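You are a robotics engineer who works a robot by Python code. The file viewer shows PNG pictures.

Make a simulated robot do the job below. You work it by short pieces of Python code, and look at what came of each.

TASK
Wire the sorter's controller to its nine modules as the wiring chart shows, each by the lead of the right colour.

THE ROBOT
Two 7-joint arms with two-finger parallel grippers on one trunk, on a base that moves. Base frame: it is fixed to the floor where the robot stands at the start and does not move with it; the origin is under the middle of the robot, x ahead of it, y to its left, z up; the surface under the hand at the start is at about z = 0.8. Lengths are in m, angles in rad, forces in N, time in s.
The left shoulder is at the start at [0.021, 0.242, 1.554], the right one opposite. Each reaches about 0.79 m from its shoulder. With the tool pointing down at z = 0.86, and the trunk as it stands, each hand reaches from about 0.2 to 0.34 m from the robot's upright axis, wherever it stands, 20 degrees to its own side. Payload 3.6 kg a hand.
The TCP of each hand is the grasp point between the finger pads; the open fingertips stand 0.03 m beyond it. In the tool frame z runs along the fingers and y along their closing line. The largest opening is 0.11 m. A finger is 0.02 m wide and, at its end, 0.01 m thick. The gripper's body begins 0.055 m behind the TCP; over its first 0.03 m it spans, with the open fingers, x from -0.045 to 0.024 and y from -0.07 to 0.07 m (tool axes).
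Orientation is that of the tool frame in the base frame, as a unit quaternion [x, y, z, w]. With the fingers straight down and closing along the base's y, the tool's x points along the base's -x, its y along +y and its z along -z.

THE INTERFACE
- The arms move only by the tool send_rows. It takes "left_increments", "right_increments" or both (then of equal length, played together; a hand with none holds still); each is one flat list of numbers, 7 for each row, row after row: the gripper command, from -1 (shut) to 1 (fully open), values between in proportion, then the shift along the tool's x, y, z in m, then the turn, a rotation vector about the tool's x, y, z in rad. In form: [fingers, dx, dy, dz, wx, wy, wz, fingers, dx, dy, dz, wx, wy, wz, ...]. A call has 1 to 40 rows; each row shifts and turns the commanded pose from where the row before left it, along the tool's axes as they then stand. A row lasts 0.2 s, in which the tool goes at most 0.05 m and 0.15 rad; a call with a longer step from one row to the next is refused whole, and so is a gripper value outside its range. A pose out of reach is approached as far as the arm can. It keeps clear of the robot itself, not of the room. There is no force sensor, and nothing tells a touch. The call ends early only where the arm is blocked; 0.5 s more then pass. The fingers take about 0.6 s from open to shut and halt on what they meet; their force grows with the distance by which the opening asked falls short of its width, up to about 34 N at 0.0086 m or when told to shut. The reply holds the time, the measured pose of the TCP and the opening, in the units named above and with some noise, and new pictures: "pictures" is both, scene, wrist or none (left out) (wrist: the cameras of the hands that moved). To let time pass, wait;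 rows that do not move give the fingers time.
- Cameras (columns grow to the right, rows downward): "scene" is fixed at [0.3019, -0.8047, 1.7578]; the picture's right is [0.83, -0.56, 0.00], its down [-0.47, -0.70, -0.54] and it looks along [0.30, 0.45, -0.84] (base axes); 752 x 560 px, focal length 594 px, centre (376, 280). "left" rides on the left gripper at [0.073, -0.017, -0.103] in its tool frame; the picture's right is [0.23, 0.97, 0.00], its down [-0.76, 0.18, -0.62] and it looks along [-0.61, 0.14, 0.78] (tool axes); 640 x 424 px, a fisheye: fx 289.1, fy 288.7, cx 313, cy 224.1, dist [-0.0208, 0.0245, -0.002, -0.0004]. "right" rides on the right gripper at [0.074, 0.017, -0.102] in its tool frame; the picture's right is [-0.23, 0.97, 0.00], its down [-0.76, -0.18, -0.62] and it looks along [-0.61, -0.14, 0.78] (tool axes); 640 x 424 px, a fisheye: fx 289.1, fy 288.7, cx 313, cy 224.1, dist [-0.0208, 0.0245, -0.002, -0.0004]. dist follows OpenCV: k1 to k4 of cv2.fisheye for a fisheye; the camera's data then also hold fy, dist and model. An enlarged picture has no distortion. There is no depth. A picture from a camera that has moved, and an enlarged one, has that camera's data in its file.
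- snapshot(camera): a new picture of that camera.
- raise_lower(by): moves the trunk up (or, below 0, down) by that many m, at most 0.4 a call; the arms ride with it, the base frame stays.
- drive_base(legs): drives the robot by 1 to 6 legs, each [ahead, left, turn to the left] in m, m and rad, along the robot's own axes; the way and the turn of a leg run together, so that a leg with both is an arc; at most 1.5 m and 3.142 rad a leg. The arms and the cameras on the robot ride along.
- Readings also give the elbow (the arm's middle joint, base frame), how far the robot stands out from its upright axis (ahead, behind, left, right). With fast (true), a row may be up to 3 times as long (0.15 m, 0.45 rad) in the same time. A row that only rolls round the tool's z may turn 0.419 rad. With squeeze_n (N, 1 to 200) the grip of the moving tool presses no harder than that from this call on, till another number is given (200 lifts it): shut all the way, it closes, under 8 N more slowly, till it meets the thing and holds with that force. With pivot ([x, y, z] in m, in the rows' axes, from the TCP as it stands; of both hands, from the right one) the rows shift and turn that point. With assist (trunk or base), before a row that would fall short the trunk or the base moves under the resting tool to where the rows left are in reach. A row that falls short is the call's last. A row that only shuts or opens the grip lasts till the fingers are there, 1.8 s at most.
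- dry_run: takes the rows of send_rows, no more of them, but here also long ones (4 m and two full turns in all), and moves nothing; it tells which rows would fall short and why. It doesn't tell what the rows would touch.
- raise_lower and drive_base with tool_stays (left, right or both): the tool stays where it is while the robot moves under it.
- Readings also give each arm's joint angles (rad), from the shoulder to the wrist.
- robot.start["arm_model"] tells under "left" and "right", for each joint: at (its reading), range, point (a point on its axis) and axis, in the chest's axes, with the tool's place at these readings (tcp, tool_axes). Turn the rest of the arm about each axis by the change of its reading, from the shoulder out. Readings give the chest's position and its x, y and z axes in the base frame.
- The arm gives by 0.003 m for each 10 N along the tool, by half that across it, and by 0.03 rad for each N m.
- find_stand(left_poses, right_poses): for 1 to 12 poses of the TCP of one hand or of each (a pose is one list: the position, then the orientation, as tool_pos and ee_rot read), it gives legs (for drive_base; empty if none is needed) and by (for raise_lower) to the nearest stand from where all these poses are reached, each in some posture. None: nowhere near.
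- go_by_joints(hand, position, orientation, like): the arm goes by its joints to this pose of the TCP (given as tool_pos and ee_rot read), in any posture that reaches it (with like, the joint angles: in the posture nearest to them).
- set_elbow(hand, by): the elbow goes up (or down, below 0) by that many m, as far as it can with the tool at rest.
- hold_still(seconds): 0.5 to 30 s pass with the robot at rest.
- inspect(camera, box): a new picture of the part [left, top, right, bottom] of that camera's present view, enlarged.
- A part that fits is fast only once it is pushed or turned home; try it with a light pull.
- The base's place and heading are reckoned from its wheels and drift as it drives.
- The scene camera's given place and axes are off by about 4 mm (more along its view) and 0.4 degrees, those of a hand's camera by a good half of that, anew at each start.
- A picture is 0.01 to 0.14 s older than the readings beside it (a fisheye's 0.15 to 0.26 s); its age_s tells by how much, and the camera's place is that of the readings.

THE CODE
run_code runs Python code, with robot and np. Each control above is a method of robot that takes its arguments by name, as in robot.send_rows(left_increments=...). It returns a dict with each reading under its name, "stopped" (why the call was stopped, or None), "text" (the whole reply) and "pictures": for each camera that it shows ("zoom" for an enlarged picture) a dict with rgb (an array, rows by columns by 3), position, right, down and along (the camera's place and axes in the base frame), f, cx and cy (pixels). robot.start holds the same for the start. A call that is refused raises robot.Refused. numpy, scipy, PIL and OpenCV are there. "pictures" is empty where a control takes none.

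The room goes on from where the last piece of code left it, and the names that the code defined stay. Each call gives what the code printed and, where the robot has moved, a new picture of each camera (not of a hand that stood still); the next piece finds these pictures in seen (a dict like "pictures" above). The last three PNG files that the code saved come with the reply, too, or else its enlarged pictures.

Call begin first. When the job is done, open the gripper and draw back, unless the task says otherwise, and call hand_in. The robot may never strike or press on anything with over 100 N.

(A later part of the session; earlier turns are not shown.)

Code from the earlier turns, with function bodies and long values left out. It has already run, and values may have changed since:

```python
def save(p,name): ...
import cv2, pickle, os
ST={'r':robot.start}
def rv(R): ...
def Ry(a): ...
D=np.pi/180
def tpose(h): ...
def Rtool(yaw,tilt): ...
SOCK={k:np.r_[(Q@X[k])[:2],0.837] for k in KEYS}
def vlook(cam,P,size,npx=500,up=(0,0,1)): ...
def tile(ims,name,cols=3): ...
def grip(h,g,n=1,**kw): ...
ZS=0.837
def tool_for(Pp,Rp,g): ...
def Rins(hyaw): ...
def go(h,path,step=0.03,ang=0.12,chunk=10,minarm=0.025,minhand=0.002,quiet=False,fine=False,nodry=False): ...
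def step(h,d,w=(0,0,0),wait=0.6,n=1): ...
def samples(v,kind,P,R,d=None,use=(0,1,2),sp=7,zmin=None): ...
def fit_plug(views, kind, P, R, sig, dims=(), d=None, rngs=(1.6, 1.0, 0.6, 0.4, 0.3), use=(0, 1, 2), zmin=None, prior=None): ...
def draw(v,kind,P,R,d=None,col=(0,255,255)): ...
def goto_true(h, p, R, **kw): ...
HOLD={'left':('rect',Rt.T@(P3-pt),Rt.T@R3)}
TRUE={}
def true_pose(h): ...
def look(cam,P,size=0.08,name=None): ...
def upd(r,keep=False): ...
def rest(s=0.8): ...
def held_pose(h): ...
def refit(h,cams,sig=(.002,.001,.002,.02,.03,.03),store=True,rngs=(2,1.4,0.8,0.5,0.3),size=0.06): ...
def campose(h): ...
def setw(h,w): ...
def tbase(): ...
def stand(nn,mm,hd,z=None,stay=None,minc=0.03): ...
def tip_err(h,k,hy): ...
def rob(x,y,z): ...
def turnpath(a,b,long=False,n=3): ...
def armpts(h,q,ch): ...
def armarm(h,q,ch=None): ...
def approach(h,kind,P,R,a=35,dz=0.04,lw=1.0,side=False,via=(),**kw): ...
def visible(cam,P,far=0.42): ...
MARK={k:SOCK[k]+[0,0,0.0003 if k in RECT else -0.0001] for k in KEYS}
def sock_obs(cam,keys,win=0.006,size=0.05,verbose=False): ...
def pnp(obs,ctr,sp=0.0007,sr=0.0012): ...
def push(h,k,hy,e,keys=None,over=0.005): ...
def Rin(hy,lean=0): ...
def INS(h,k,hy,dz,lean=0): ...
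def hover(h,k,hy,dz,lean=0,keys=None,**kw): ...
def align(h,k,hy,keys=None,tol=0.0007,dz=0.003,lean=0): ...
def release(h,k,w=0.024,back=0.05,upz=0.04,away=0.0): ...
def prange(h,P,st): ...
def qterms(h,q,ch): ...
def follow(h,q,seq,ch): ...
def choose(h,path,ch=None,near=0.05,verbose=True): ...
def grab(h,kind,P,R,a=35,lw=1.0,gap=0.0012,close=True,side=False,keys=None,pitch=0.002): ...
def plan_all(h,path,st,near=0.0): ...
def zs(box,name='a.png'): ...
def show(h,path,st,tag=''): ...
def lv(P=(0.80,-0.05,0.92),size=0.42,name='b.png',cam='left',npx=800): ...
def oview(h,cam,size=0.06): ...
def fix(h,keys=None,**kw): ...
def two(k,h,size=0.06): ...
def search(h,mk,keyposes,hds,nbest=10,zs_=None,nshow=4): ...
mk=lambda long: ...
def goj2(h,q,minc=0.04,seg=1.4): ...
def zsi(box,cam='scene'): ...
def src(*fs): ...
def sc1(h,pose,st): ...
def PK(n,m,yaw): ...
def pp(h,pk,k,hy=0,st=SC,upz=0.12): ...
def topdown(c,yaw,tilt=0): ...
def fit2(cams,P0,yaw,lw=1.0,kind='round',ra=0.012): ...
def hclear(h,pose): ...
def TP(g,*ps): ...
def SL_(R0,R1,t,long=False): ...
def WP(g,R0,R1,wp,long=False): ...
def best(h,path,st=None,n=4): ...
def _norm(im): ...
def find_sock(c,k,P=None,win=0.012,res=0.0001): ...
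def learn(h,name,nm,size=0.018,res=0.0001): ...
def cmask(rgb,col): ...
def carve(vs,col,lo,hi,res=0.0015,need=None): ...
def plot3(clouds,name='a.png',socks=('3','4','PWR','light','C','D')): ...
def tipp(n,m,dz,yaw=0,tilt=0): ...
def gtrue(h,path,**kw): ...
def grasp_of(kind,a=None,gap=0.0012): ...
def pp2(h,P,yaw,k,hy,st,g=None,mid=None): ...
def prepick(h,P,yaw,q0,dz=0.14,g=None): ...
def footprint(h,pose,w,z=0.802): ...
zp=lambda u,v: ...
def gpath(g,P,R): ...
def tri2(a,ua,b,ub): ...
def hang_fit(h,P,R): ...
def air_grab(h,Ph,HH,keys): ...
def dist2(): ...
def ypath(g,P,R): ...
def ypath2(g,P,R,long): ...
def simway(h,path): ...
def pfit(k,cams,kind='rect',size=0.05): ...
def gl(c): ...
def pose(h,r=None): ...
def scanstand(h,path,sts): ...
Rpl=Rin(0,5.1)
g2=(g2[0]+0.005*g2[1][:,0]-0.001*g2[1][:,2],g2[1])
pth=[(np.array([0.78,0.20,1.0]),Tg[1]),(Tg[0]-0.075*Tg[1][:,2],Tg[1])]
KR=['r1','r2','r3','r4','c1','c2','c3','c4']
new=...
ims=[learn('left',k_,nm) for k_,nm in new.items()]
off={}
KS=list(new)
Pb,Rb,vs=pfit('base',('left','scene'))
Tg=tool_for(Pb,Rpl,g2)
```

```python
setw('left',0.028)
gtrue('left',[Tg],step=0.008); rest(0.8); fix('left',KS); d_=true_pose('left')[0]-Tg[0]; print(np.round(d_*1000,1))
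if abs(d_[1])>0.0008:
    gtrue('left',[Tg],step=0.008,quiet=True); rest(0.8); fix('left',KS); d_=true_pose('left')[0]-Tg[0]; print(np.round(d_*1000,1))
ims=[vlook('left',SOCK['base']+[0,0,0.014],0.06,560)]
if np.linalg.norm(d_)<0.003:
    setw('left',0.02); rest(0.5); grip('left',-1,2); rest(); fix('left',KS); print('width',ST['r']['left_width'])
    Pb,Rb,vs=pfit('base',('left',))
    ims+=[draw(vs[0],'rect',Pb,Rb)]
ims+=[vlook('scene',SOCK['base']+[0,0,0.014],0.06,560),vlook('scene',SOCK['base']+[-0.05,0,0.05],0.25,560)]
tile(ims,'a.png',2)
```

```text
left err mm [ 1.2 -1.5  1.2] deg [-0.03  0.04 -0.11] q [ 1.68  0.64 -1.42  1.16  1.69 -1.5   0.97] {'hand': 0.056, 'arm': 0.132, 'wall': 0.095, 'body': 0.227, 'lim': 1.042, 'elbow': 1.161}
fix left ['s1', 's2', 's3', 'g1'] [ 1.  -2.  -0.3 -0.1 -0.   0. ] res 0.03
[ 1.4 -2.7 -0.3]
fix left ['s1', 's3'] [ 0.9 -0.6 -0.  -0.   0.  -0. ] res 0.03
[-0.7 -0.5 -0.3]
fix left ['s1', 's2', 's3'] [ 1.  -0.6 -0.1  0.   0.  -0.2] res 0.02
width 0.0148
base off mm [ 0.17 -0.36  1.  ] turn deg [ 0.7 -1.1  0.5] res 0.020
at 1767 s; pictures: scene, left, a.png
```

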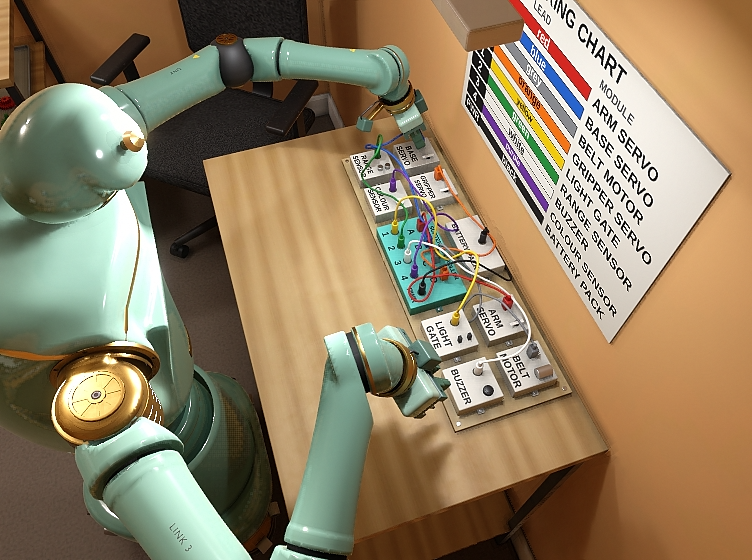

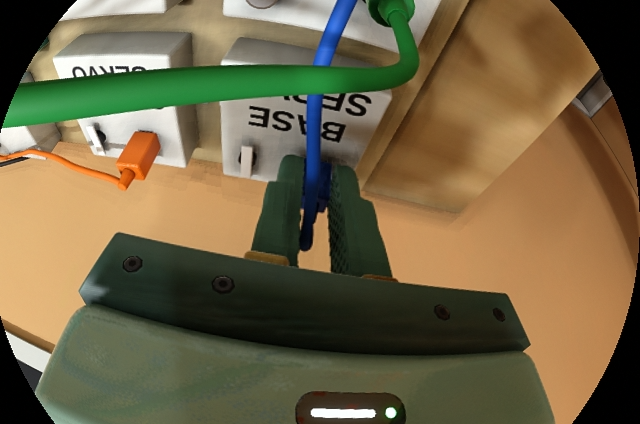

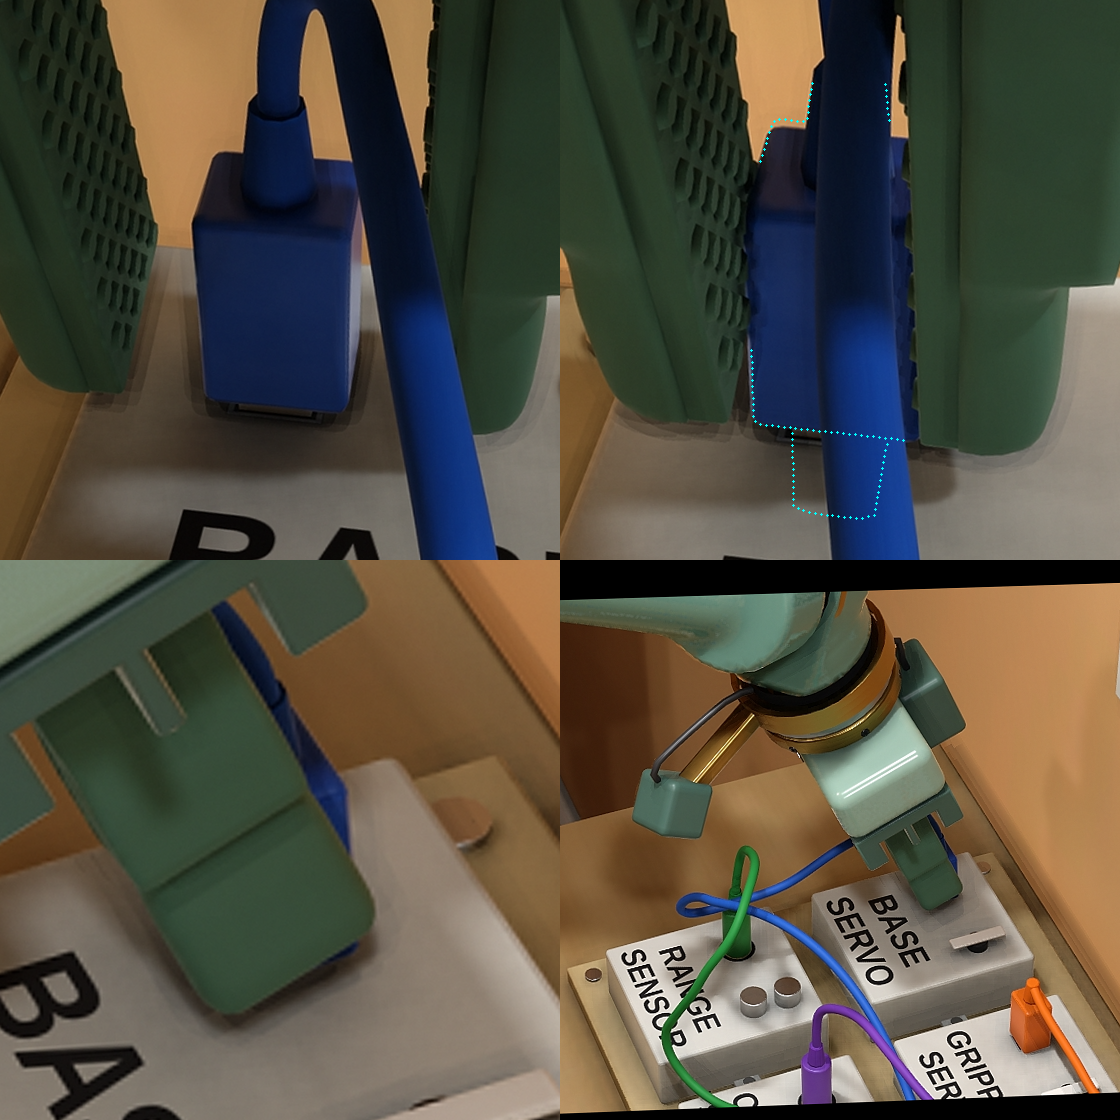

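```python
P,R=true_pose('left'); HOLD['left']=('rect',R.T@(Pb-P),R.T@Rb)
ims=refit('left',['left','scene'],sig=(0.001,0.001,0.001,0.01,0.03,0.05),store=True)
e=tip_err('left','base',-90); print('shoulder',np.round((held_pose('left')[0]-SOCK['base'])*1000,2))
tile(ims,'b.png')
```

```text
refit: shift mm [-0.97  0.48 -0.11] turn deg [-0.1 -0.6 -4.6] res 0.02 in tool [-0.0018  0.0002  0.041 ]
tip off socket mm [  0.96  -0.18 -10.78] tilt/turn deg [ 1.3 -5.8  0.6]
shoulder [-0.33 -0.49  1.95]
at 1767 s; pictures: b.png
```

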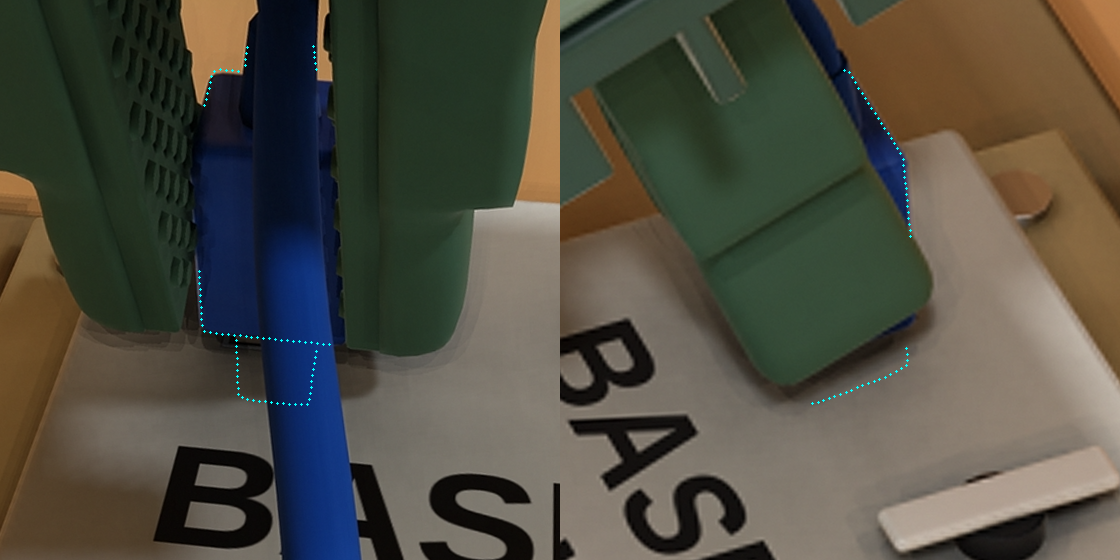

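```python
P,R=true_pose('left'); Pp=SOCK['base']+[-0.0002,-0.0003,0.0016]; Rp=Ry(-5.4*D)@Rins(-90); HOLD['left']=('rect',R.T@(Pp-P),R.T@Rp)
KS2=['s1','s2','s3','s4','g1','g2','g3','g4']
piv=SOCK['base']+[0.0003,0,-0.004]; Q=Ry(5.4*D)
tgt=(piv+Q@(P-piv),Q@R); print(np.round((tgt[0]-P)*1000,1))
goto_true('left',*tgt,step=0.002,ang=0.025); rest(0.8); fix('left',KS2); e=tip_err('left','base',-90); print('shoulder',np.round((held_pose('left')[0]-SOCK['base'])*1000,2))
def two_(k,h,size=0.05):
    out=[]
    for c in (h,'scene'):
        v=vlook(c,SOCK[k]+[0,0,0.012],size,560); im=v['rgb'].copy()
        if c!='scene': v['width']=ST['r'][c+'_width']+0.001
        for s in samples(v,'rect',SOCK[k],Rins(-90),sp=9,use=(0,2)): cv2.circle(im,(int(s[4][0]),int(s[4][1])),1,(0,255,255),-1)
        out.append(im)
    return out
tile(two_('base','left'),'a.png')
```

```text
[4.2 0.  1.4]
left err mm [ 0.1  1.2 -0.4] deg [ 0.07  0.24 -0.09] q [ 1.7   0.57 -1.41  1.02  1.79 -1.61  0.92] {'hand': 0.047, 'arm': 0.139, 'wall': 0.076, 'body': 0.22, 'lim': 0.973, 'elbow': 1.019}
fix left ['s1', 's2', 's3', 's4', 'g1', 'g2', 'g3'] [ 0.8 -2.4 -0.7  0.5 -0.  -0.4] res 0.05
tip off socket mm [  0.62  -0.17 -11.41] tilt/turn deg [0.1 0.2 0.1]
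shoulder [ 0.67 -0.2   1.38]
at 1769 s; pictures: scene, left, a.png
```

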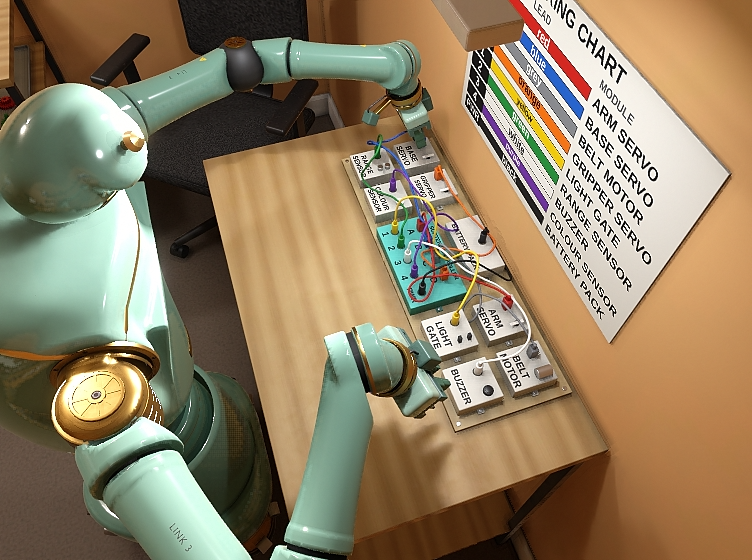

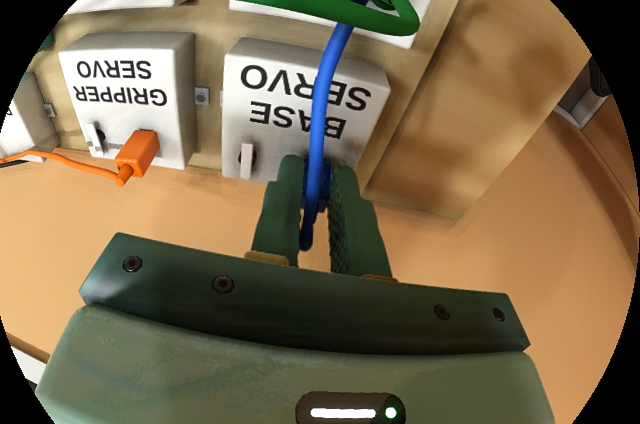

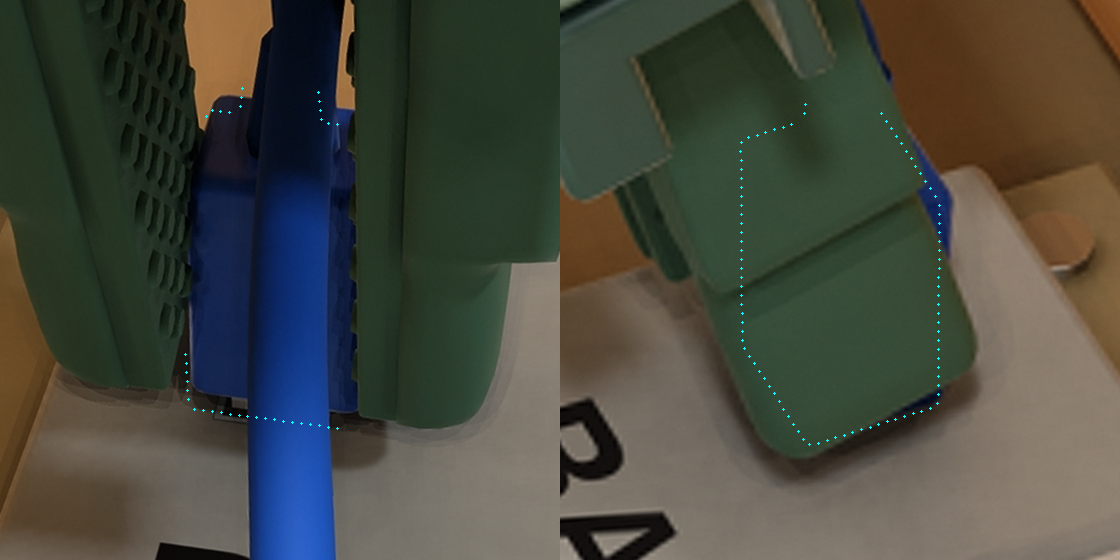

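```python
def meas(tag,h='left',k='base',keys=None):
    fix(h,keys or KS2); s=(held_pose(h)[0]-SOCK[k])*1000; print('   ',tag,'shoulder',np.round(s,2),'tilt',np.round(rv(held_pose(h)[1]@Rins(-90).T)/D,1)); return s
step('left',[-0.0005,0.0001,-0.0015],n=2,wait=0.6); meas('1.5')
step('left',[0,0,-0.0025],n=2,wait=0.6); meas('4'); ims=two_('base','left')
step('left',[0,0,-0.0025],n=2,wait=0.6); meas('6.5'); ims+=two_('base','left')
tile(ims,'a.png',2)
```

```text
fix left ['s1', 's2', 's3', 's4', 'g1', 'g2', 'g3'] [ 1.5 -2.5 -0.1 -0.2 -0.1 -0.1] res 0.05
    1.5 shoulder [ 0.6  -0.21  1.36] tilt [ 0.2 -0.   0.1]
fix left ['s1', 's2', 's3', 's4', 'g1', 'g2', 'g3'] [ 0.9 -2.2  0.2 -0.5 -0.1  0.1] res 0.04
    4 shoulder [ 0.43 -0.18  0.72] tilt [ 0.2 -0.1  0.1]
fix left ['s1', 's2', 's3', 's4', 'g1', 'g2', 'g3'] [ 1.3 -1.4  0.1  0.2 -0.1 -0.4] res 0.02
    6.5 shoulder [ 0.35 -0.15  0.23] tilt [ 0.1 -0.5  0.1]
at 1773 s; pictures: scene, a.png
```

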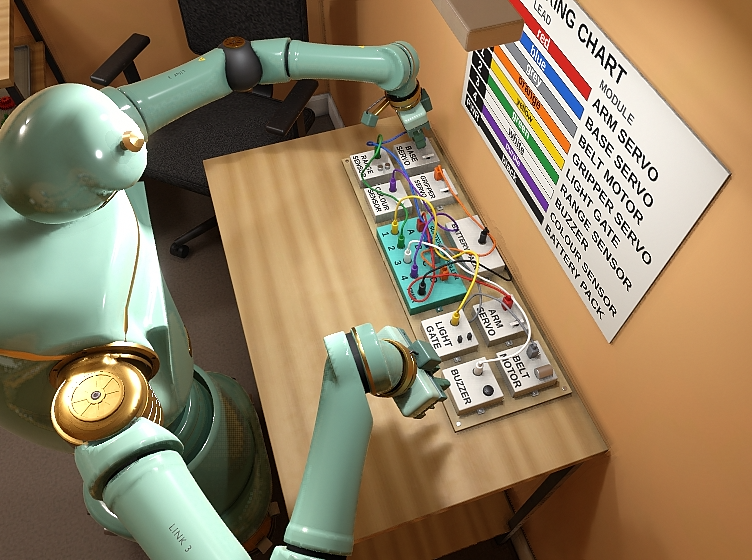

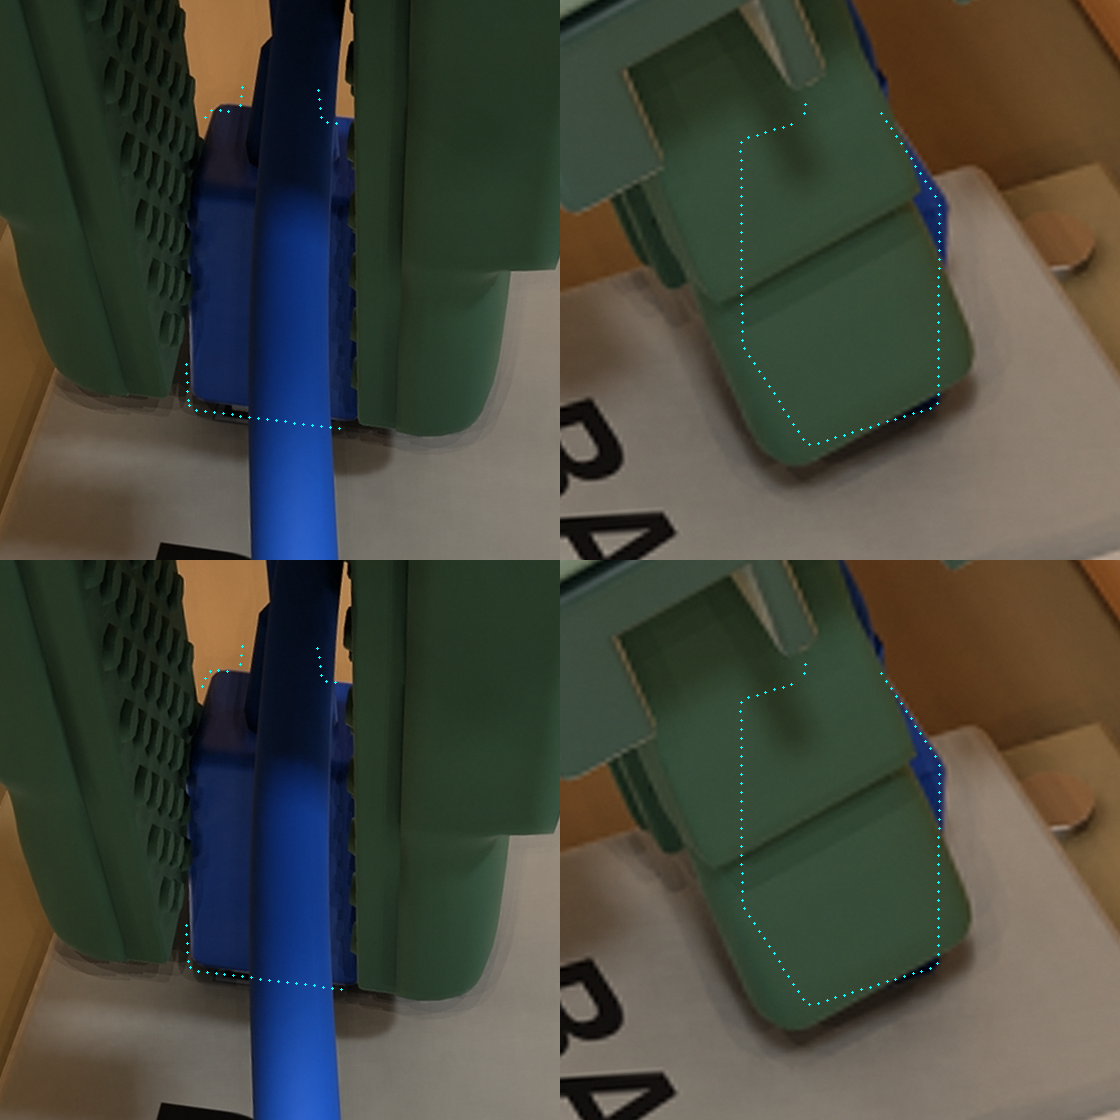

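```python
step('left',[0,0,-0.0015],n=2,wait=0.6); s1_=meas('8'); ims=two_('base','left')
step('left',[0,0,0.0085],n=4,wait=0.6); s2_=meas('pull +2'); ims+=two_('base','left')
step('left',[0,0,-0.0025],n=2,wait=0.6); meas('neutral')
tile(ims,'a.png',2)
```

```text
fix left ['s1', 's2', 's3', 's4', 'g1', 'g2', 'g3'] [ 1.3 -1.4  0.2  0.3 -0.  -0.4] res 0.03
    8 shoulder [ 0.33 -0.15  0.18] tilt [ 0.1 -0.4  0.1]
fix left ['s1', 's2', 's3', 's4', 'g1', 'g2', 'g3'] [ 1.6 -1.9  0.2 -0.6 -0.   0.3] res 0.04
    pull +2 shoulder [ 0.39 -0.1   0.26] tilt [0.1 0.2 0. ]
fix left ['s1', 's2', 's3', 's4', 'g1', 'g2', 'g3', 'g4'] [ 1.5 -0.7 -1.6  0.  -0.2  1.4] res 0.06
    neutral shoulder [ 0.44 -0.08  0.12] tilt [-0.1  0.1 -0. ]
at 1777 s; pictures: scene, a.png
```

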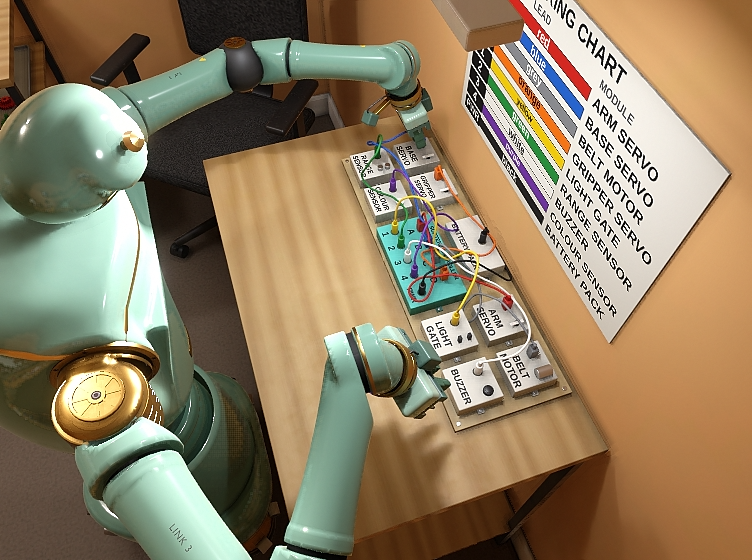

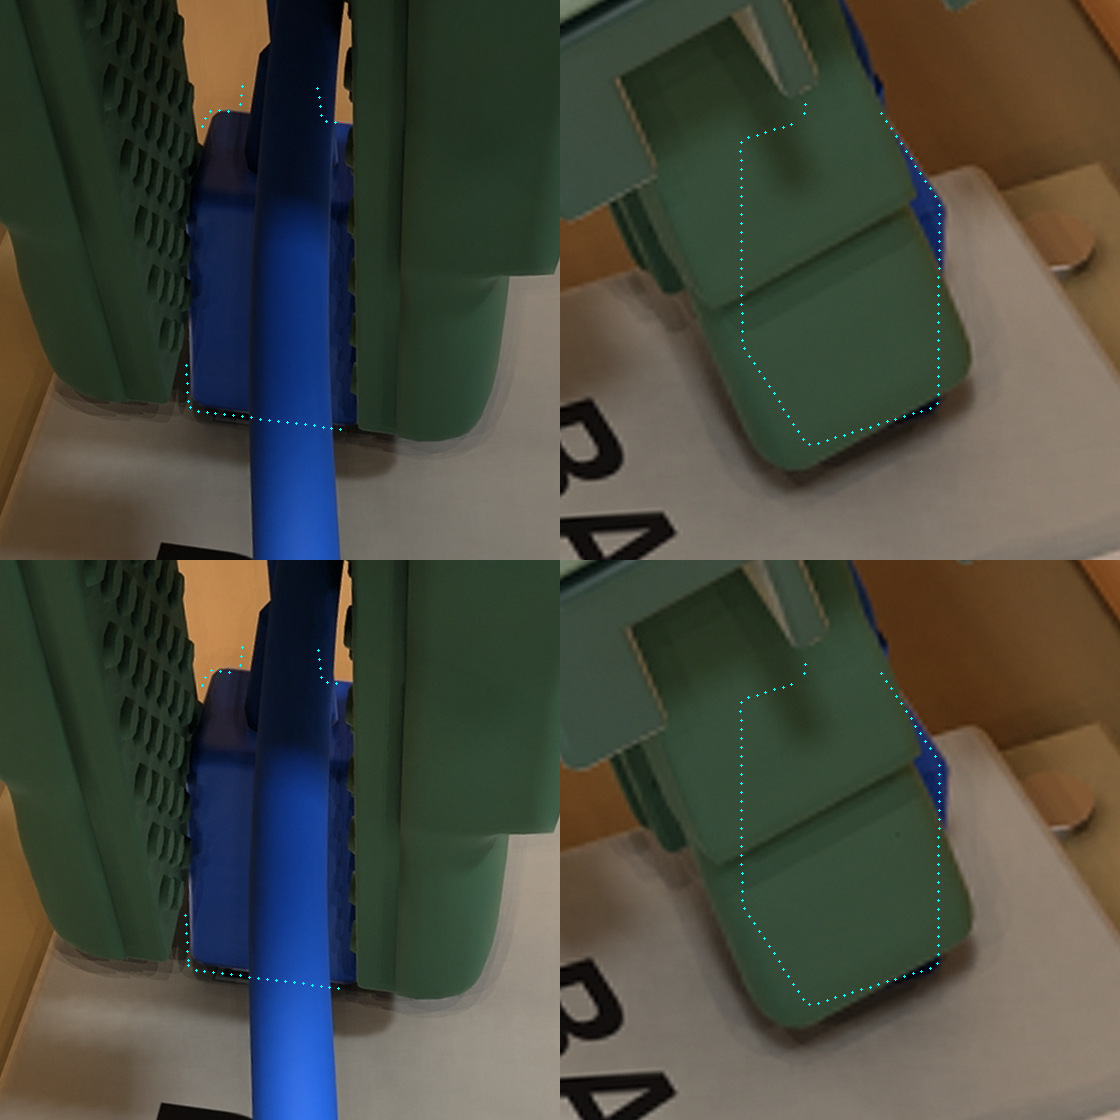

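```python
release('left','base',w=0.034,back=0.07,upz=0)
fix('left',KS2); Pb,Rb,vs=pfit('base',('left','scene')); P2,R2,vs2=pfit('grip',('left','scene'))
tile(vs+vs2,'a.png',2)
```

```text
width 0.0339 [0.8632 0.176  0.9432]
fix left ['s1', 's2', 's3', 's4', 'g1', 'g2', 'g3', 'g4'] [ 0.8 -2.   0.2 -0.9 -0.2  0.1] res 0.04
base off mm [ 0.18 -0.38  0.28] turn deg [ 0.2 -1.  -0.5] res 0.041
grip off mm [ 0.17 -0.3   0.02] turn deg [-0.4 -1.1  0.8] res 0.037
at 1780 s; pictures: scene, left, a.png
```

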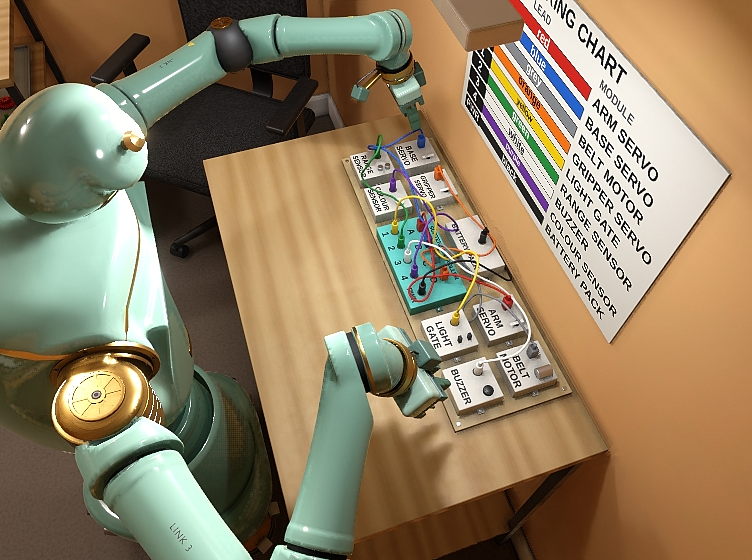

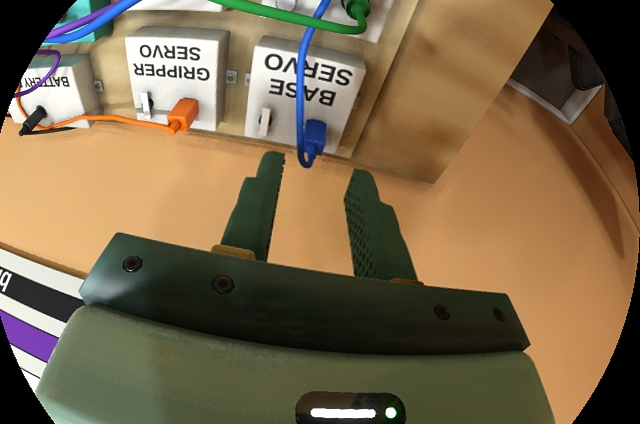

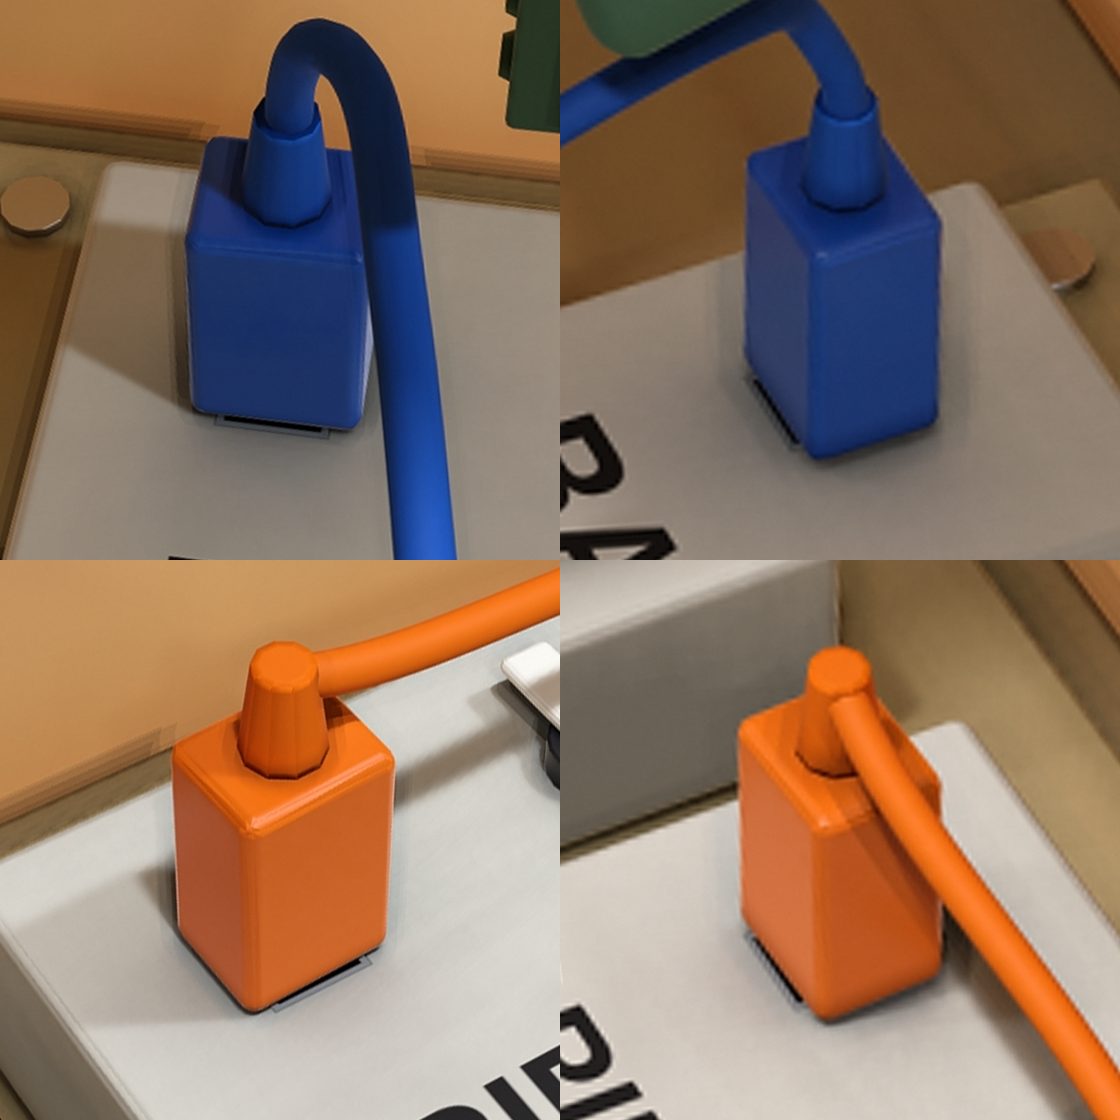

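```python
go('left',[(np.array([0.78,0.17,1.0]),Rtool(0,25)),(np.array([0.72,0.03,0.975]),Rtool(-10,40))],step=0.02,quiet=True); rest(0.8)
setw('left',0.09); rest(0.6)
fix('left',['d1','d2','d3','d4','c2','c3','c4','r2','r4'])
ims=[]
for k in ['A','B','C','D']:
    P,R,vs=pfit(k,('left','scene')); ims.append(vs[0])
for k in ['1','2','3','4','col','rng','batt']:
    P,R,vs=pfit(k,('left','scene'),'round')
tile(ims,'a.png',2)
```

```text
fix left ['d1', 'd2', 'd3', 'd4', 'c2', 'c3', 'c4', 'r2', 'r4'] [ 0.7 -2.9 -1.3  0.4 -0.1  1.1] res 0.07
A off mm [ 0.45 -0.06  0.44] turn deg [0.8 0.  0.7] res 0.028
B off mm [-0.02 -0.04  0.31] turn deg [-1.8 -1.9  0.2] res 0.028
C off mm [ 0.55 -0.54  0.03] turn deg [-4.  -4.2  0.1] res 0.037
D off mm [ 0.16 -0.13 -1.  ] turn deg [0.9 0.3 0.8] res 0.029
1 off mm [ 0.02 -0.02 -0.49] turn deg [0.1 0.4 0.1] res 0.027
2 off mm [ 0.    0.01 -0.25] turn deg [-0.  -0.1 -0. ] res 0.051
3 off mm [-0.05 -0.14 -0.29] turn deg [-0.   0.1 -0.2] res 0.044
4 off mm [ 0.1  -0.04 -0.67] turn deg [ 0.5 -0.3  0.1] res 0.048
col off mm [ 0.27  0.22 -0.67] turn deg [ 0.3 -0.8 -0.2] res 0.024
rng off mm [ 0.1  0.1 -0.3] turn deg [-0.1 -0.5 -0.5] res 0.026
batt off mm [ 0.21  0.5  -1.98] turn deg [-0.9  0.5  0. ] res 0.024
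at 1786 s; pictures: scene, left, a.png
```

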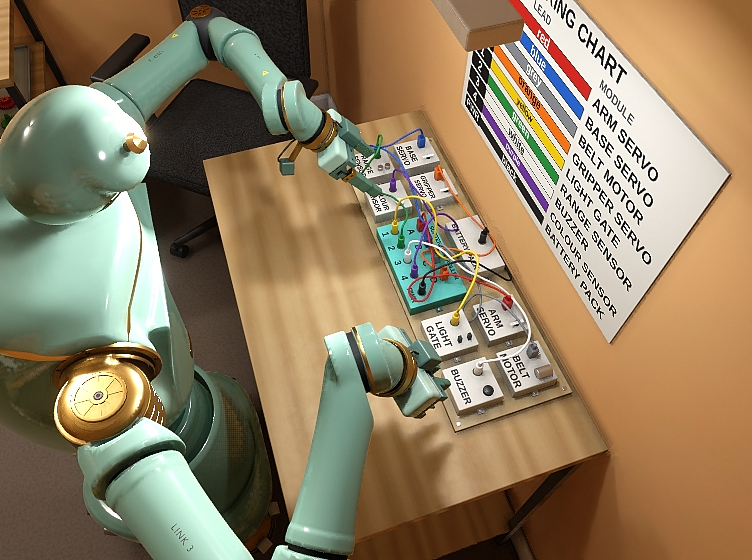

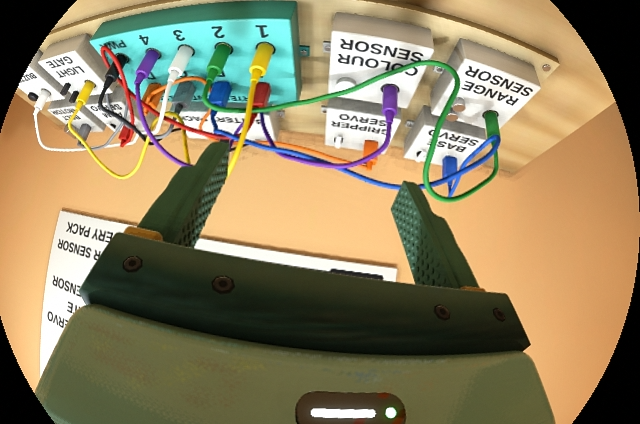

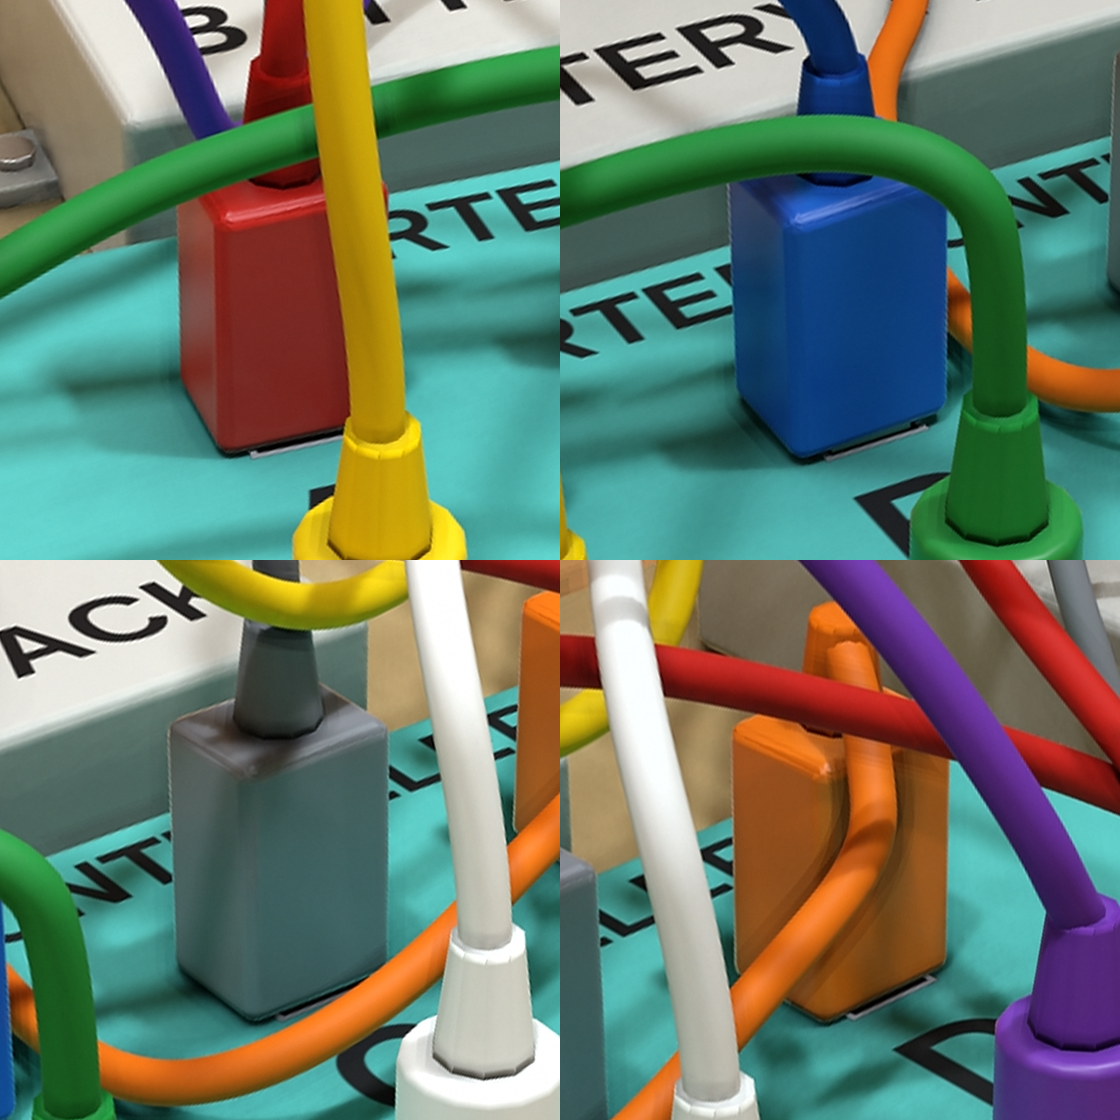

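```python
vC=vlook('left',SOCK['C']+[0,0,0.014],0.05,560); vC['width']=0.09
go('left',[(np.array([0.66,0.20,1.0]),Rtool(-10,35))],quiet=True)
setw('right',0.09)
go('right',[(np.array([0.70,-0.21,0.975]),Rtool(10,40))],step=0.02,quiet=True); rest(0.8)
fix('right',['d1','d2','d3','d4','ga','ht','li','te','bu'])
ims=[]
for k in ['C','D','arm','belt']:
    P,R,vs=pfit(k,('right','scene')); ims.append(vs[0])
    if k=='C':
        R0=Rins(-90); P,R,_,e=fit_plug([vC,vs[0]],'rect',SOCK[k].copy(),R0,(.003,7e-4,7e-4,0.03,0.08,0.08),rngs=(3,2,1.4,0.8,0.5,0.3),zmin=ZS)
        print('C both hands',np.round((P-SOCK[k])*1000,2),np.round(rv(R@R0.T)/D,1),e); tile([draw(v,'rect',P,R) for v in (vC,vs[0],vs[1])],'b.png',3)
for k in ['PWR','light','buz','batt']:
    P,R,vs=pfit(k,('right','scene'),'round'); ims.append(vs[0])
tile([cv2.resize(i['rgb'],(400,400),interpolation=cv2.INTER_AREA) for i in ims],'a.png',4)
```

```text
fix right ['d1', 'd2', 'd3', 'd4', 'ga', 'ht', 'li', 'te', 'bu'] [-0.3 -3.3 -0.8 -0.8  0.1  2.4] res 0.06
C off mm [ 0.96 -0.35  1.08] turn deg [ 1.6 -7.2  0.7] res 0.033
C both hands [-0.08 -0.09  0.22] [ 0.   1.  -0.4] 0.03312551876279405
D off mm [ 0.26 -0.1  -0.49] turn deg [-0.3 -0.2 -2. ] res 0.035
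arm off mm [-0.1  -0.47  0.37] turn deg [-0.4 -0.9 -2.3] res 0.038
belt off mm [ 0.19 -0.18 -0.38] turn deg [-0.5 -1.3 -0.6] res 0.027
PWR off mm [ 0.1   0.15 -0.79] turn deg [ 0.3 -0.1  0. ] res 0.043
light off mm [ 0.3   0.12 -0.57] turn deg [ 0.4 -0.2  0.1] res 0.031
buz off mm [ 0.21 -0.07 -0.51] turn deg [-0.5  0.1  0.4] res 0.024
batt off mm [ 0.07  0.28 -0.88] turn deg [-0.1 -0.1  0.1] res 0.027
at 1791 s; pictures: scene, right, left, b.png, a.png
```

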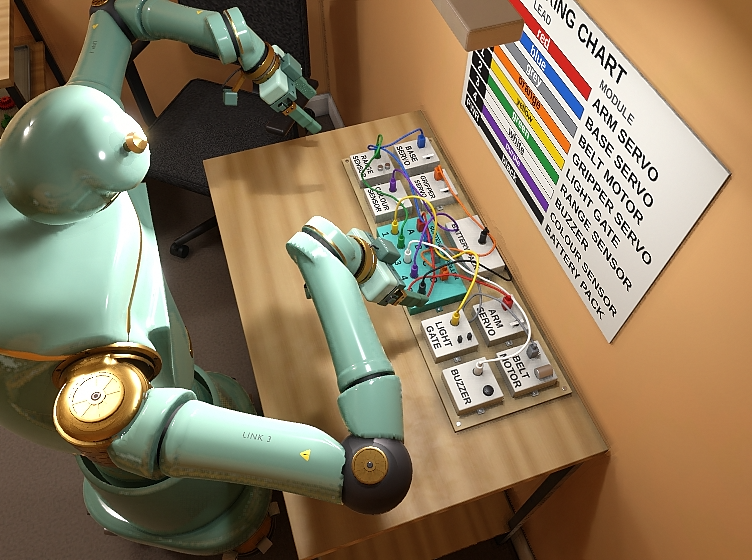

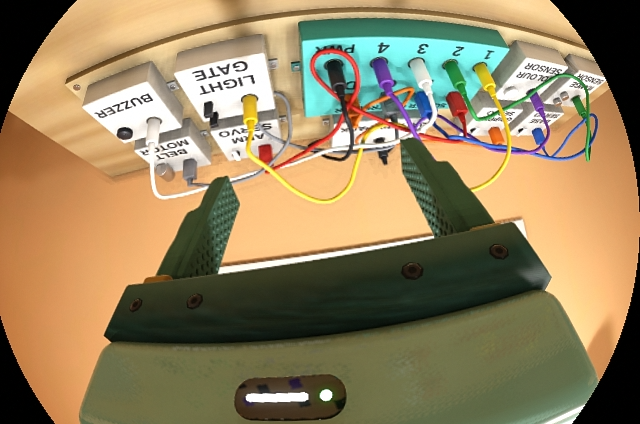

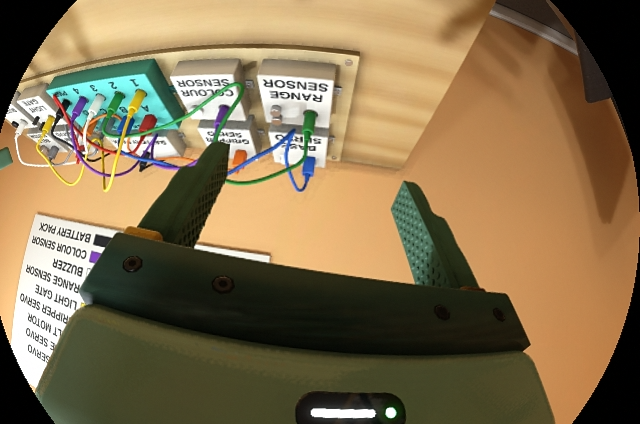

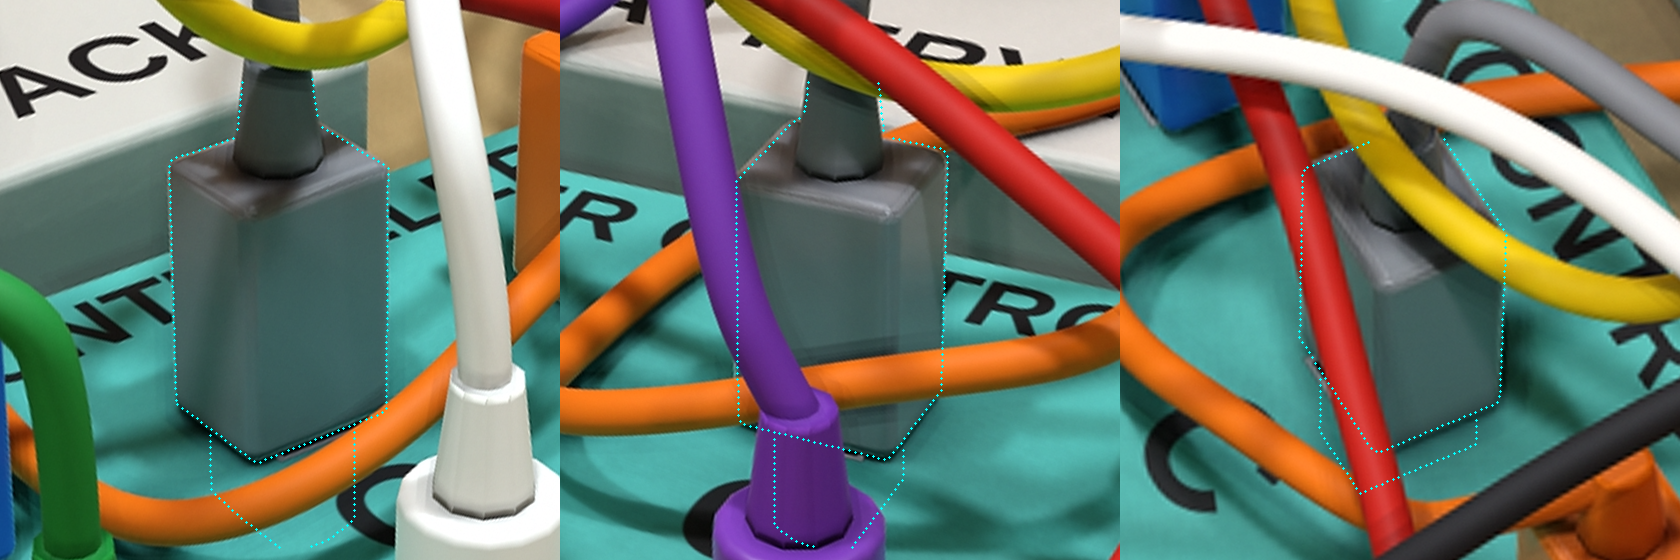

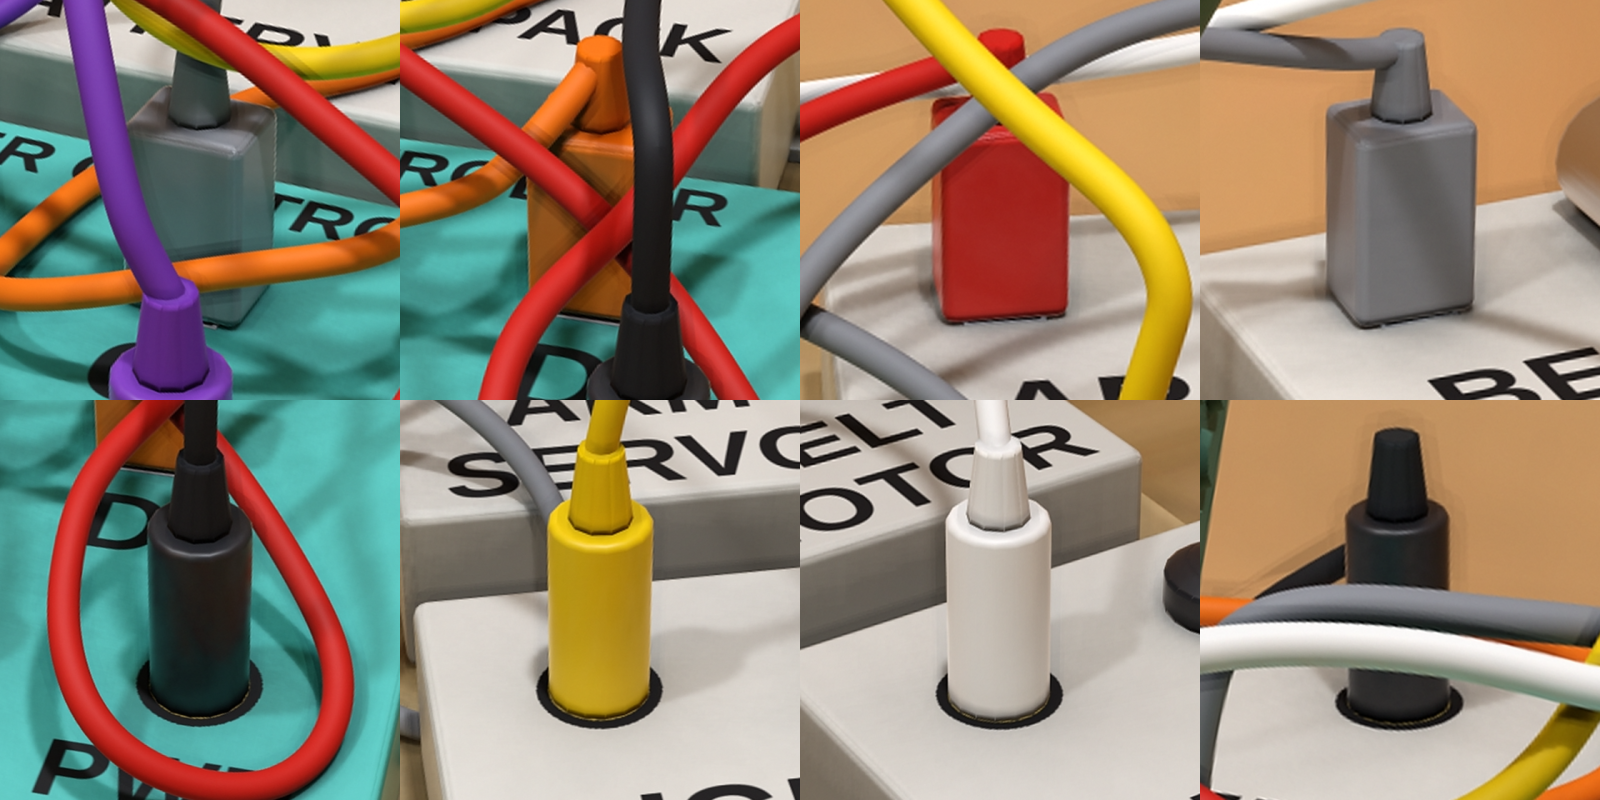

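```python
go('right',[(np.array([0.64,-0.30,1.02]),Rtool(10,35)),(np.array([0.62,-0.40,1.04]),Rtool(10,35))],quiet=True)
go('left',[(np.array([0.62,0.22,1.04]),Rtool(-10,35))],quiet=True)
b=tbase(); stand(b[0],b[1],b[2],1.2)
grip('left',1,3); grip('right',1,3)
upd(robot.hold_still(seconds=3))
print(tpose('left')[0],tpose('right')[0],ST['r']['left_width'],ST['r']['right_width'])
r1=robot.inspect(camera='scene',box=[440,0,752,350])['pictures']['zoom']['rgb']; save(r1,'a.png')
r2=robot.inspect(camera='scene',box=[330,110,590,440])['pictures']['zoom']['rgb']; save(r2,'b.png')
```

```text
{'left': (True, {'hand': 0.184, 'arm': 0.184, 'wall': 0.419, 'body': 0.245, 'lim': 0.127, 'elbow': 2.386, 'tip': 0.197}), 'right': (True, {'hand': 0.182, 'arm': 0.182, 'wall': 0.418, 'body': 0.205, 'lim': 0.075, 'elbow': 2.438, 'tip': 0.198})}
stand [ 0.178 -0.116  0.034  1.202] {'left': ([1.42, 1.37, -0.85, 2.26, 1.98, -1.78, 1.23], {'hand': 0.167, 'arm': 0.167, 'wall': 0.396, 'body': 0.269, 'lim': 0.258, 'elbow': 2.255}), 'right': ([1.61, 1.25, -1.02, 2.31, 1.98, -1.86, 1.44], {'hand': 0.165, 'arm': 0.165, 'wall': 0.395, 'body': 0.23, 'lim': 0.206, 'elbow': 2.307})}
[0.6202 0.2181 1.1524] [ 0.6211 -0.3989  1.1534] 0.1094 0.1097
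at 1802 s; pictures: scene, right, left, a.png, b.png
```

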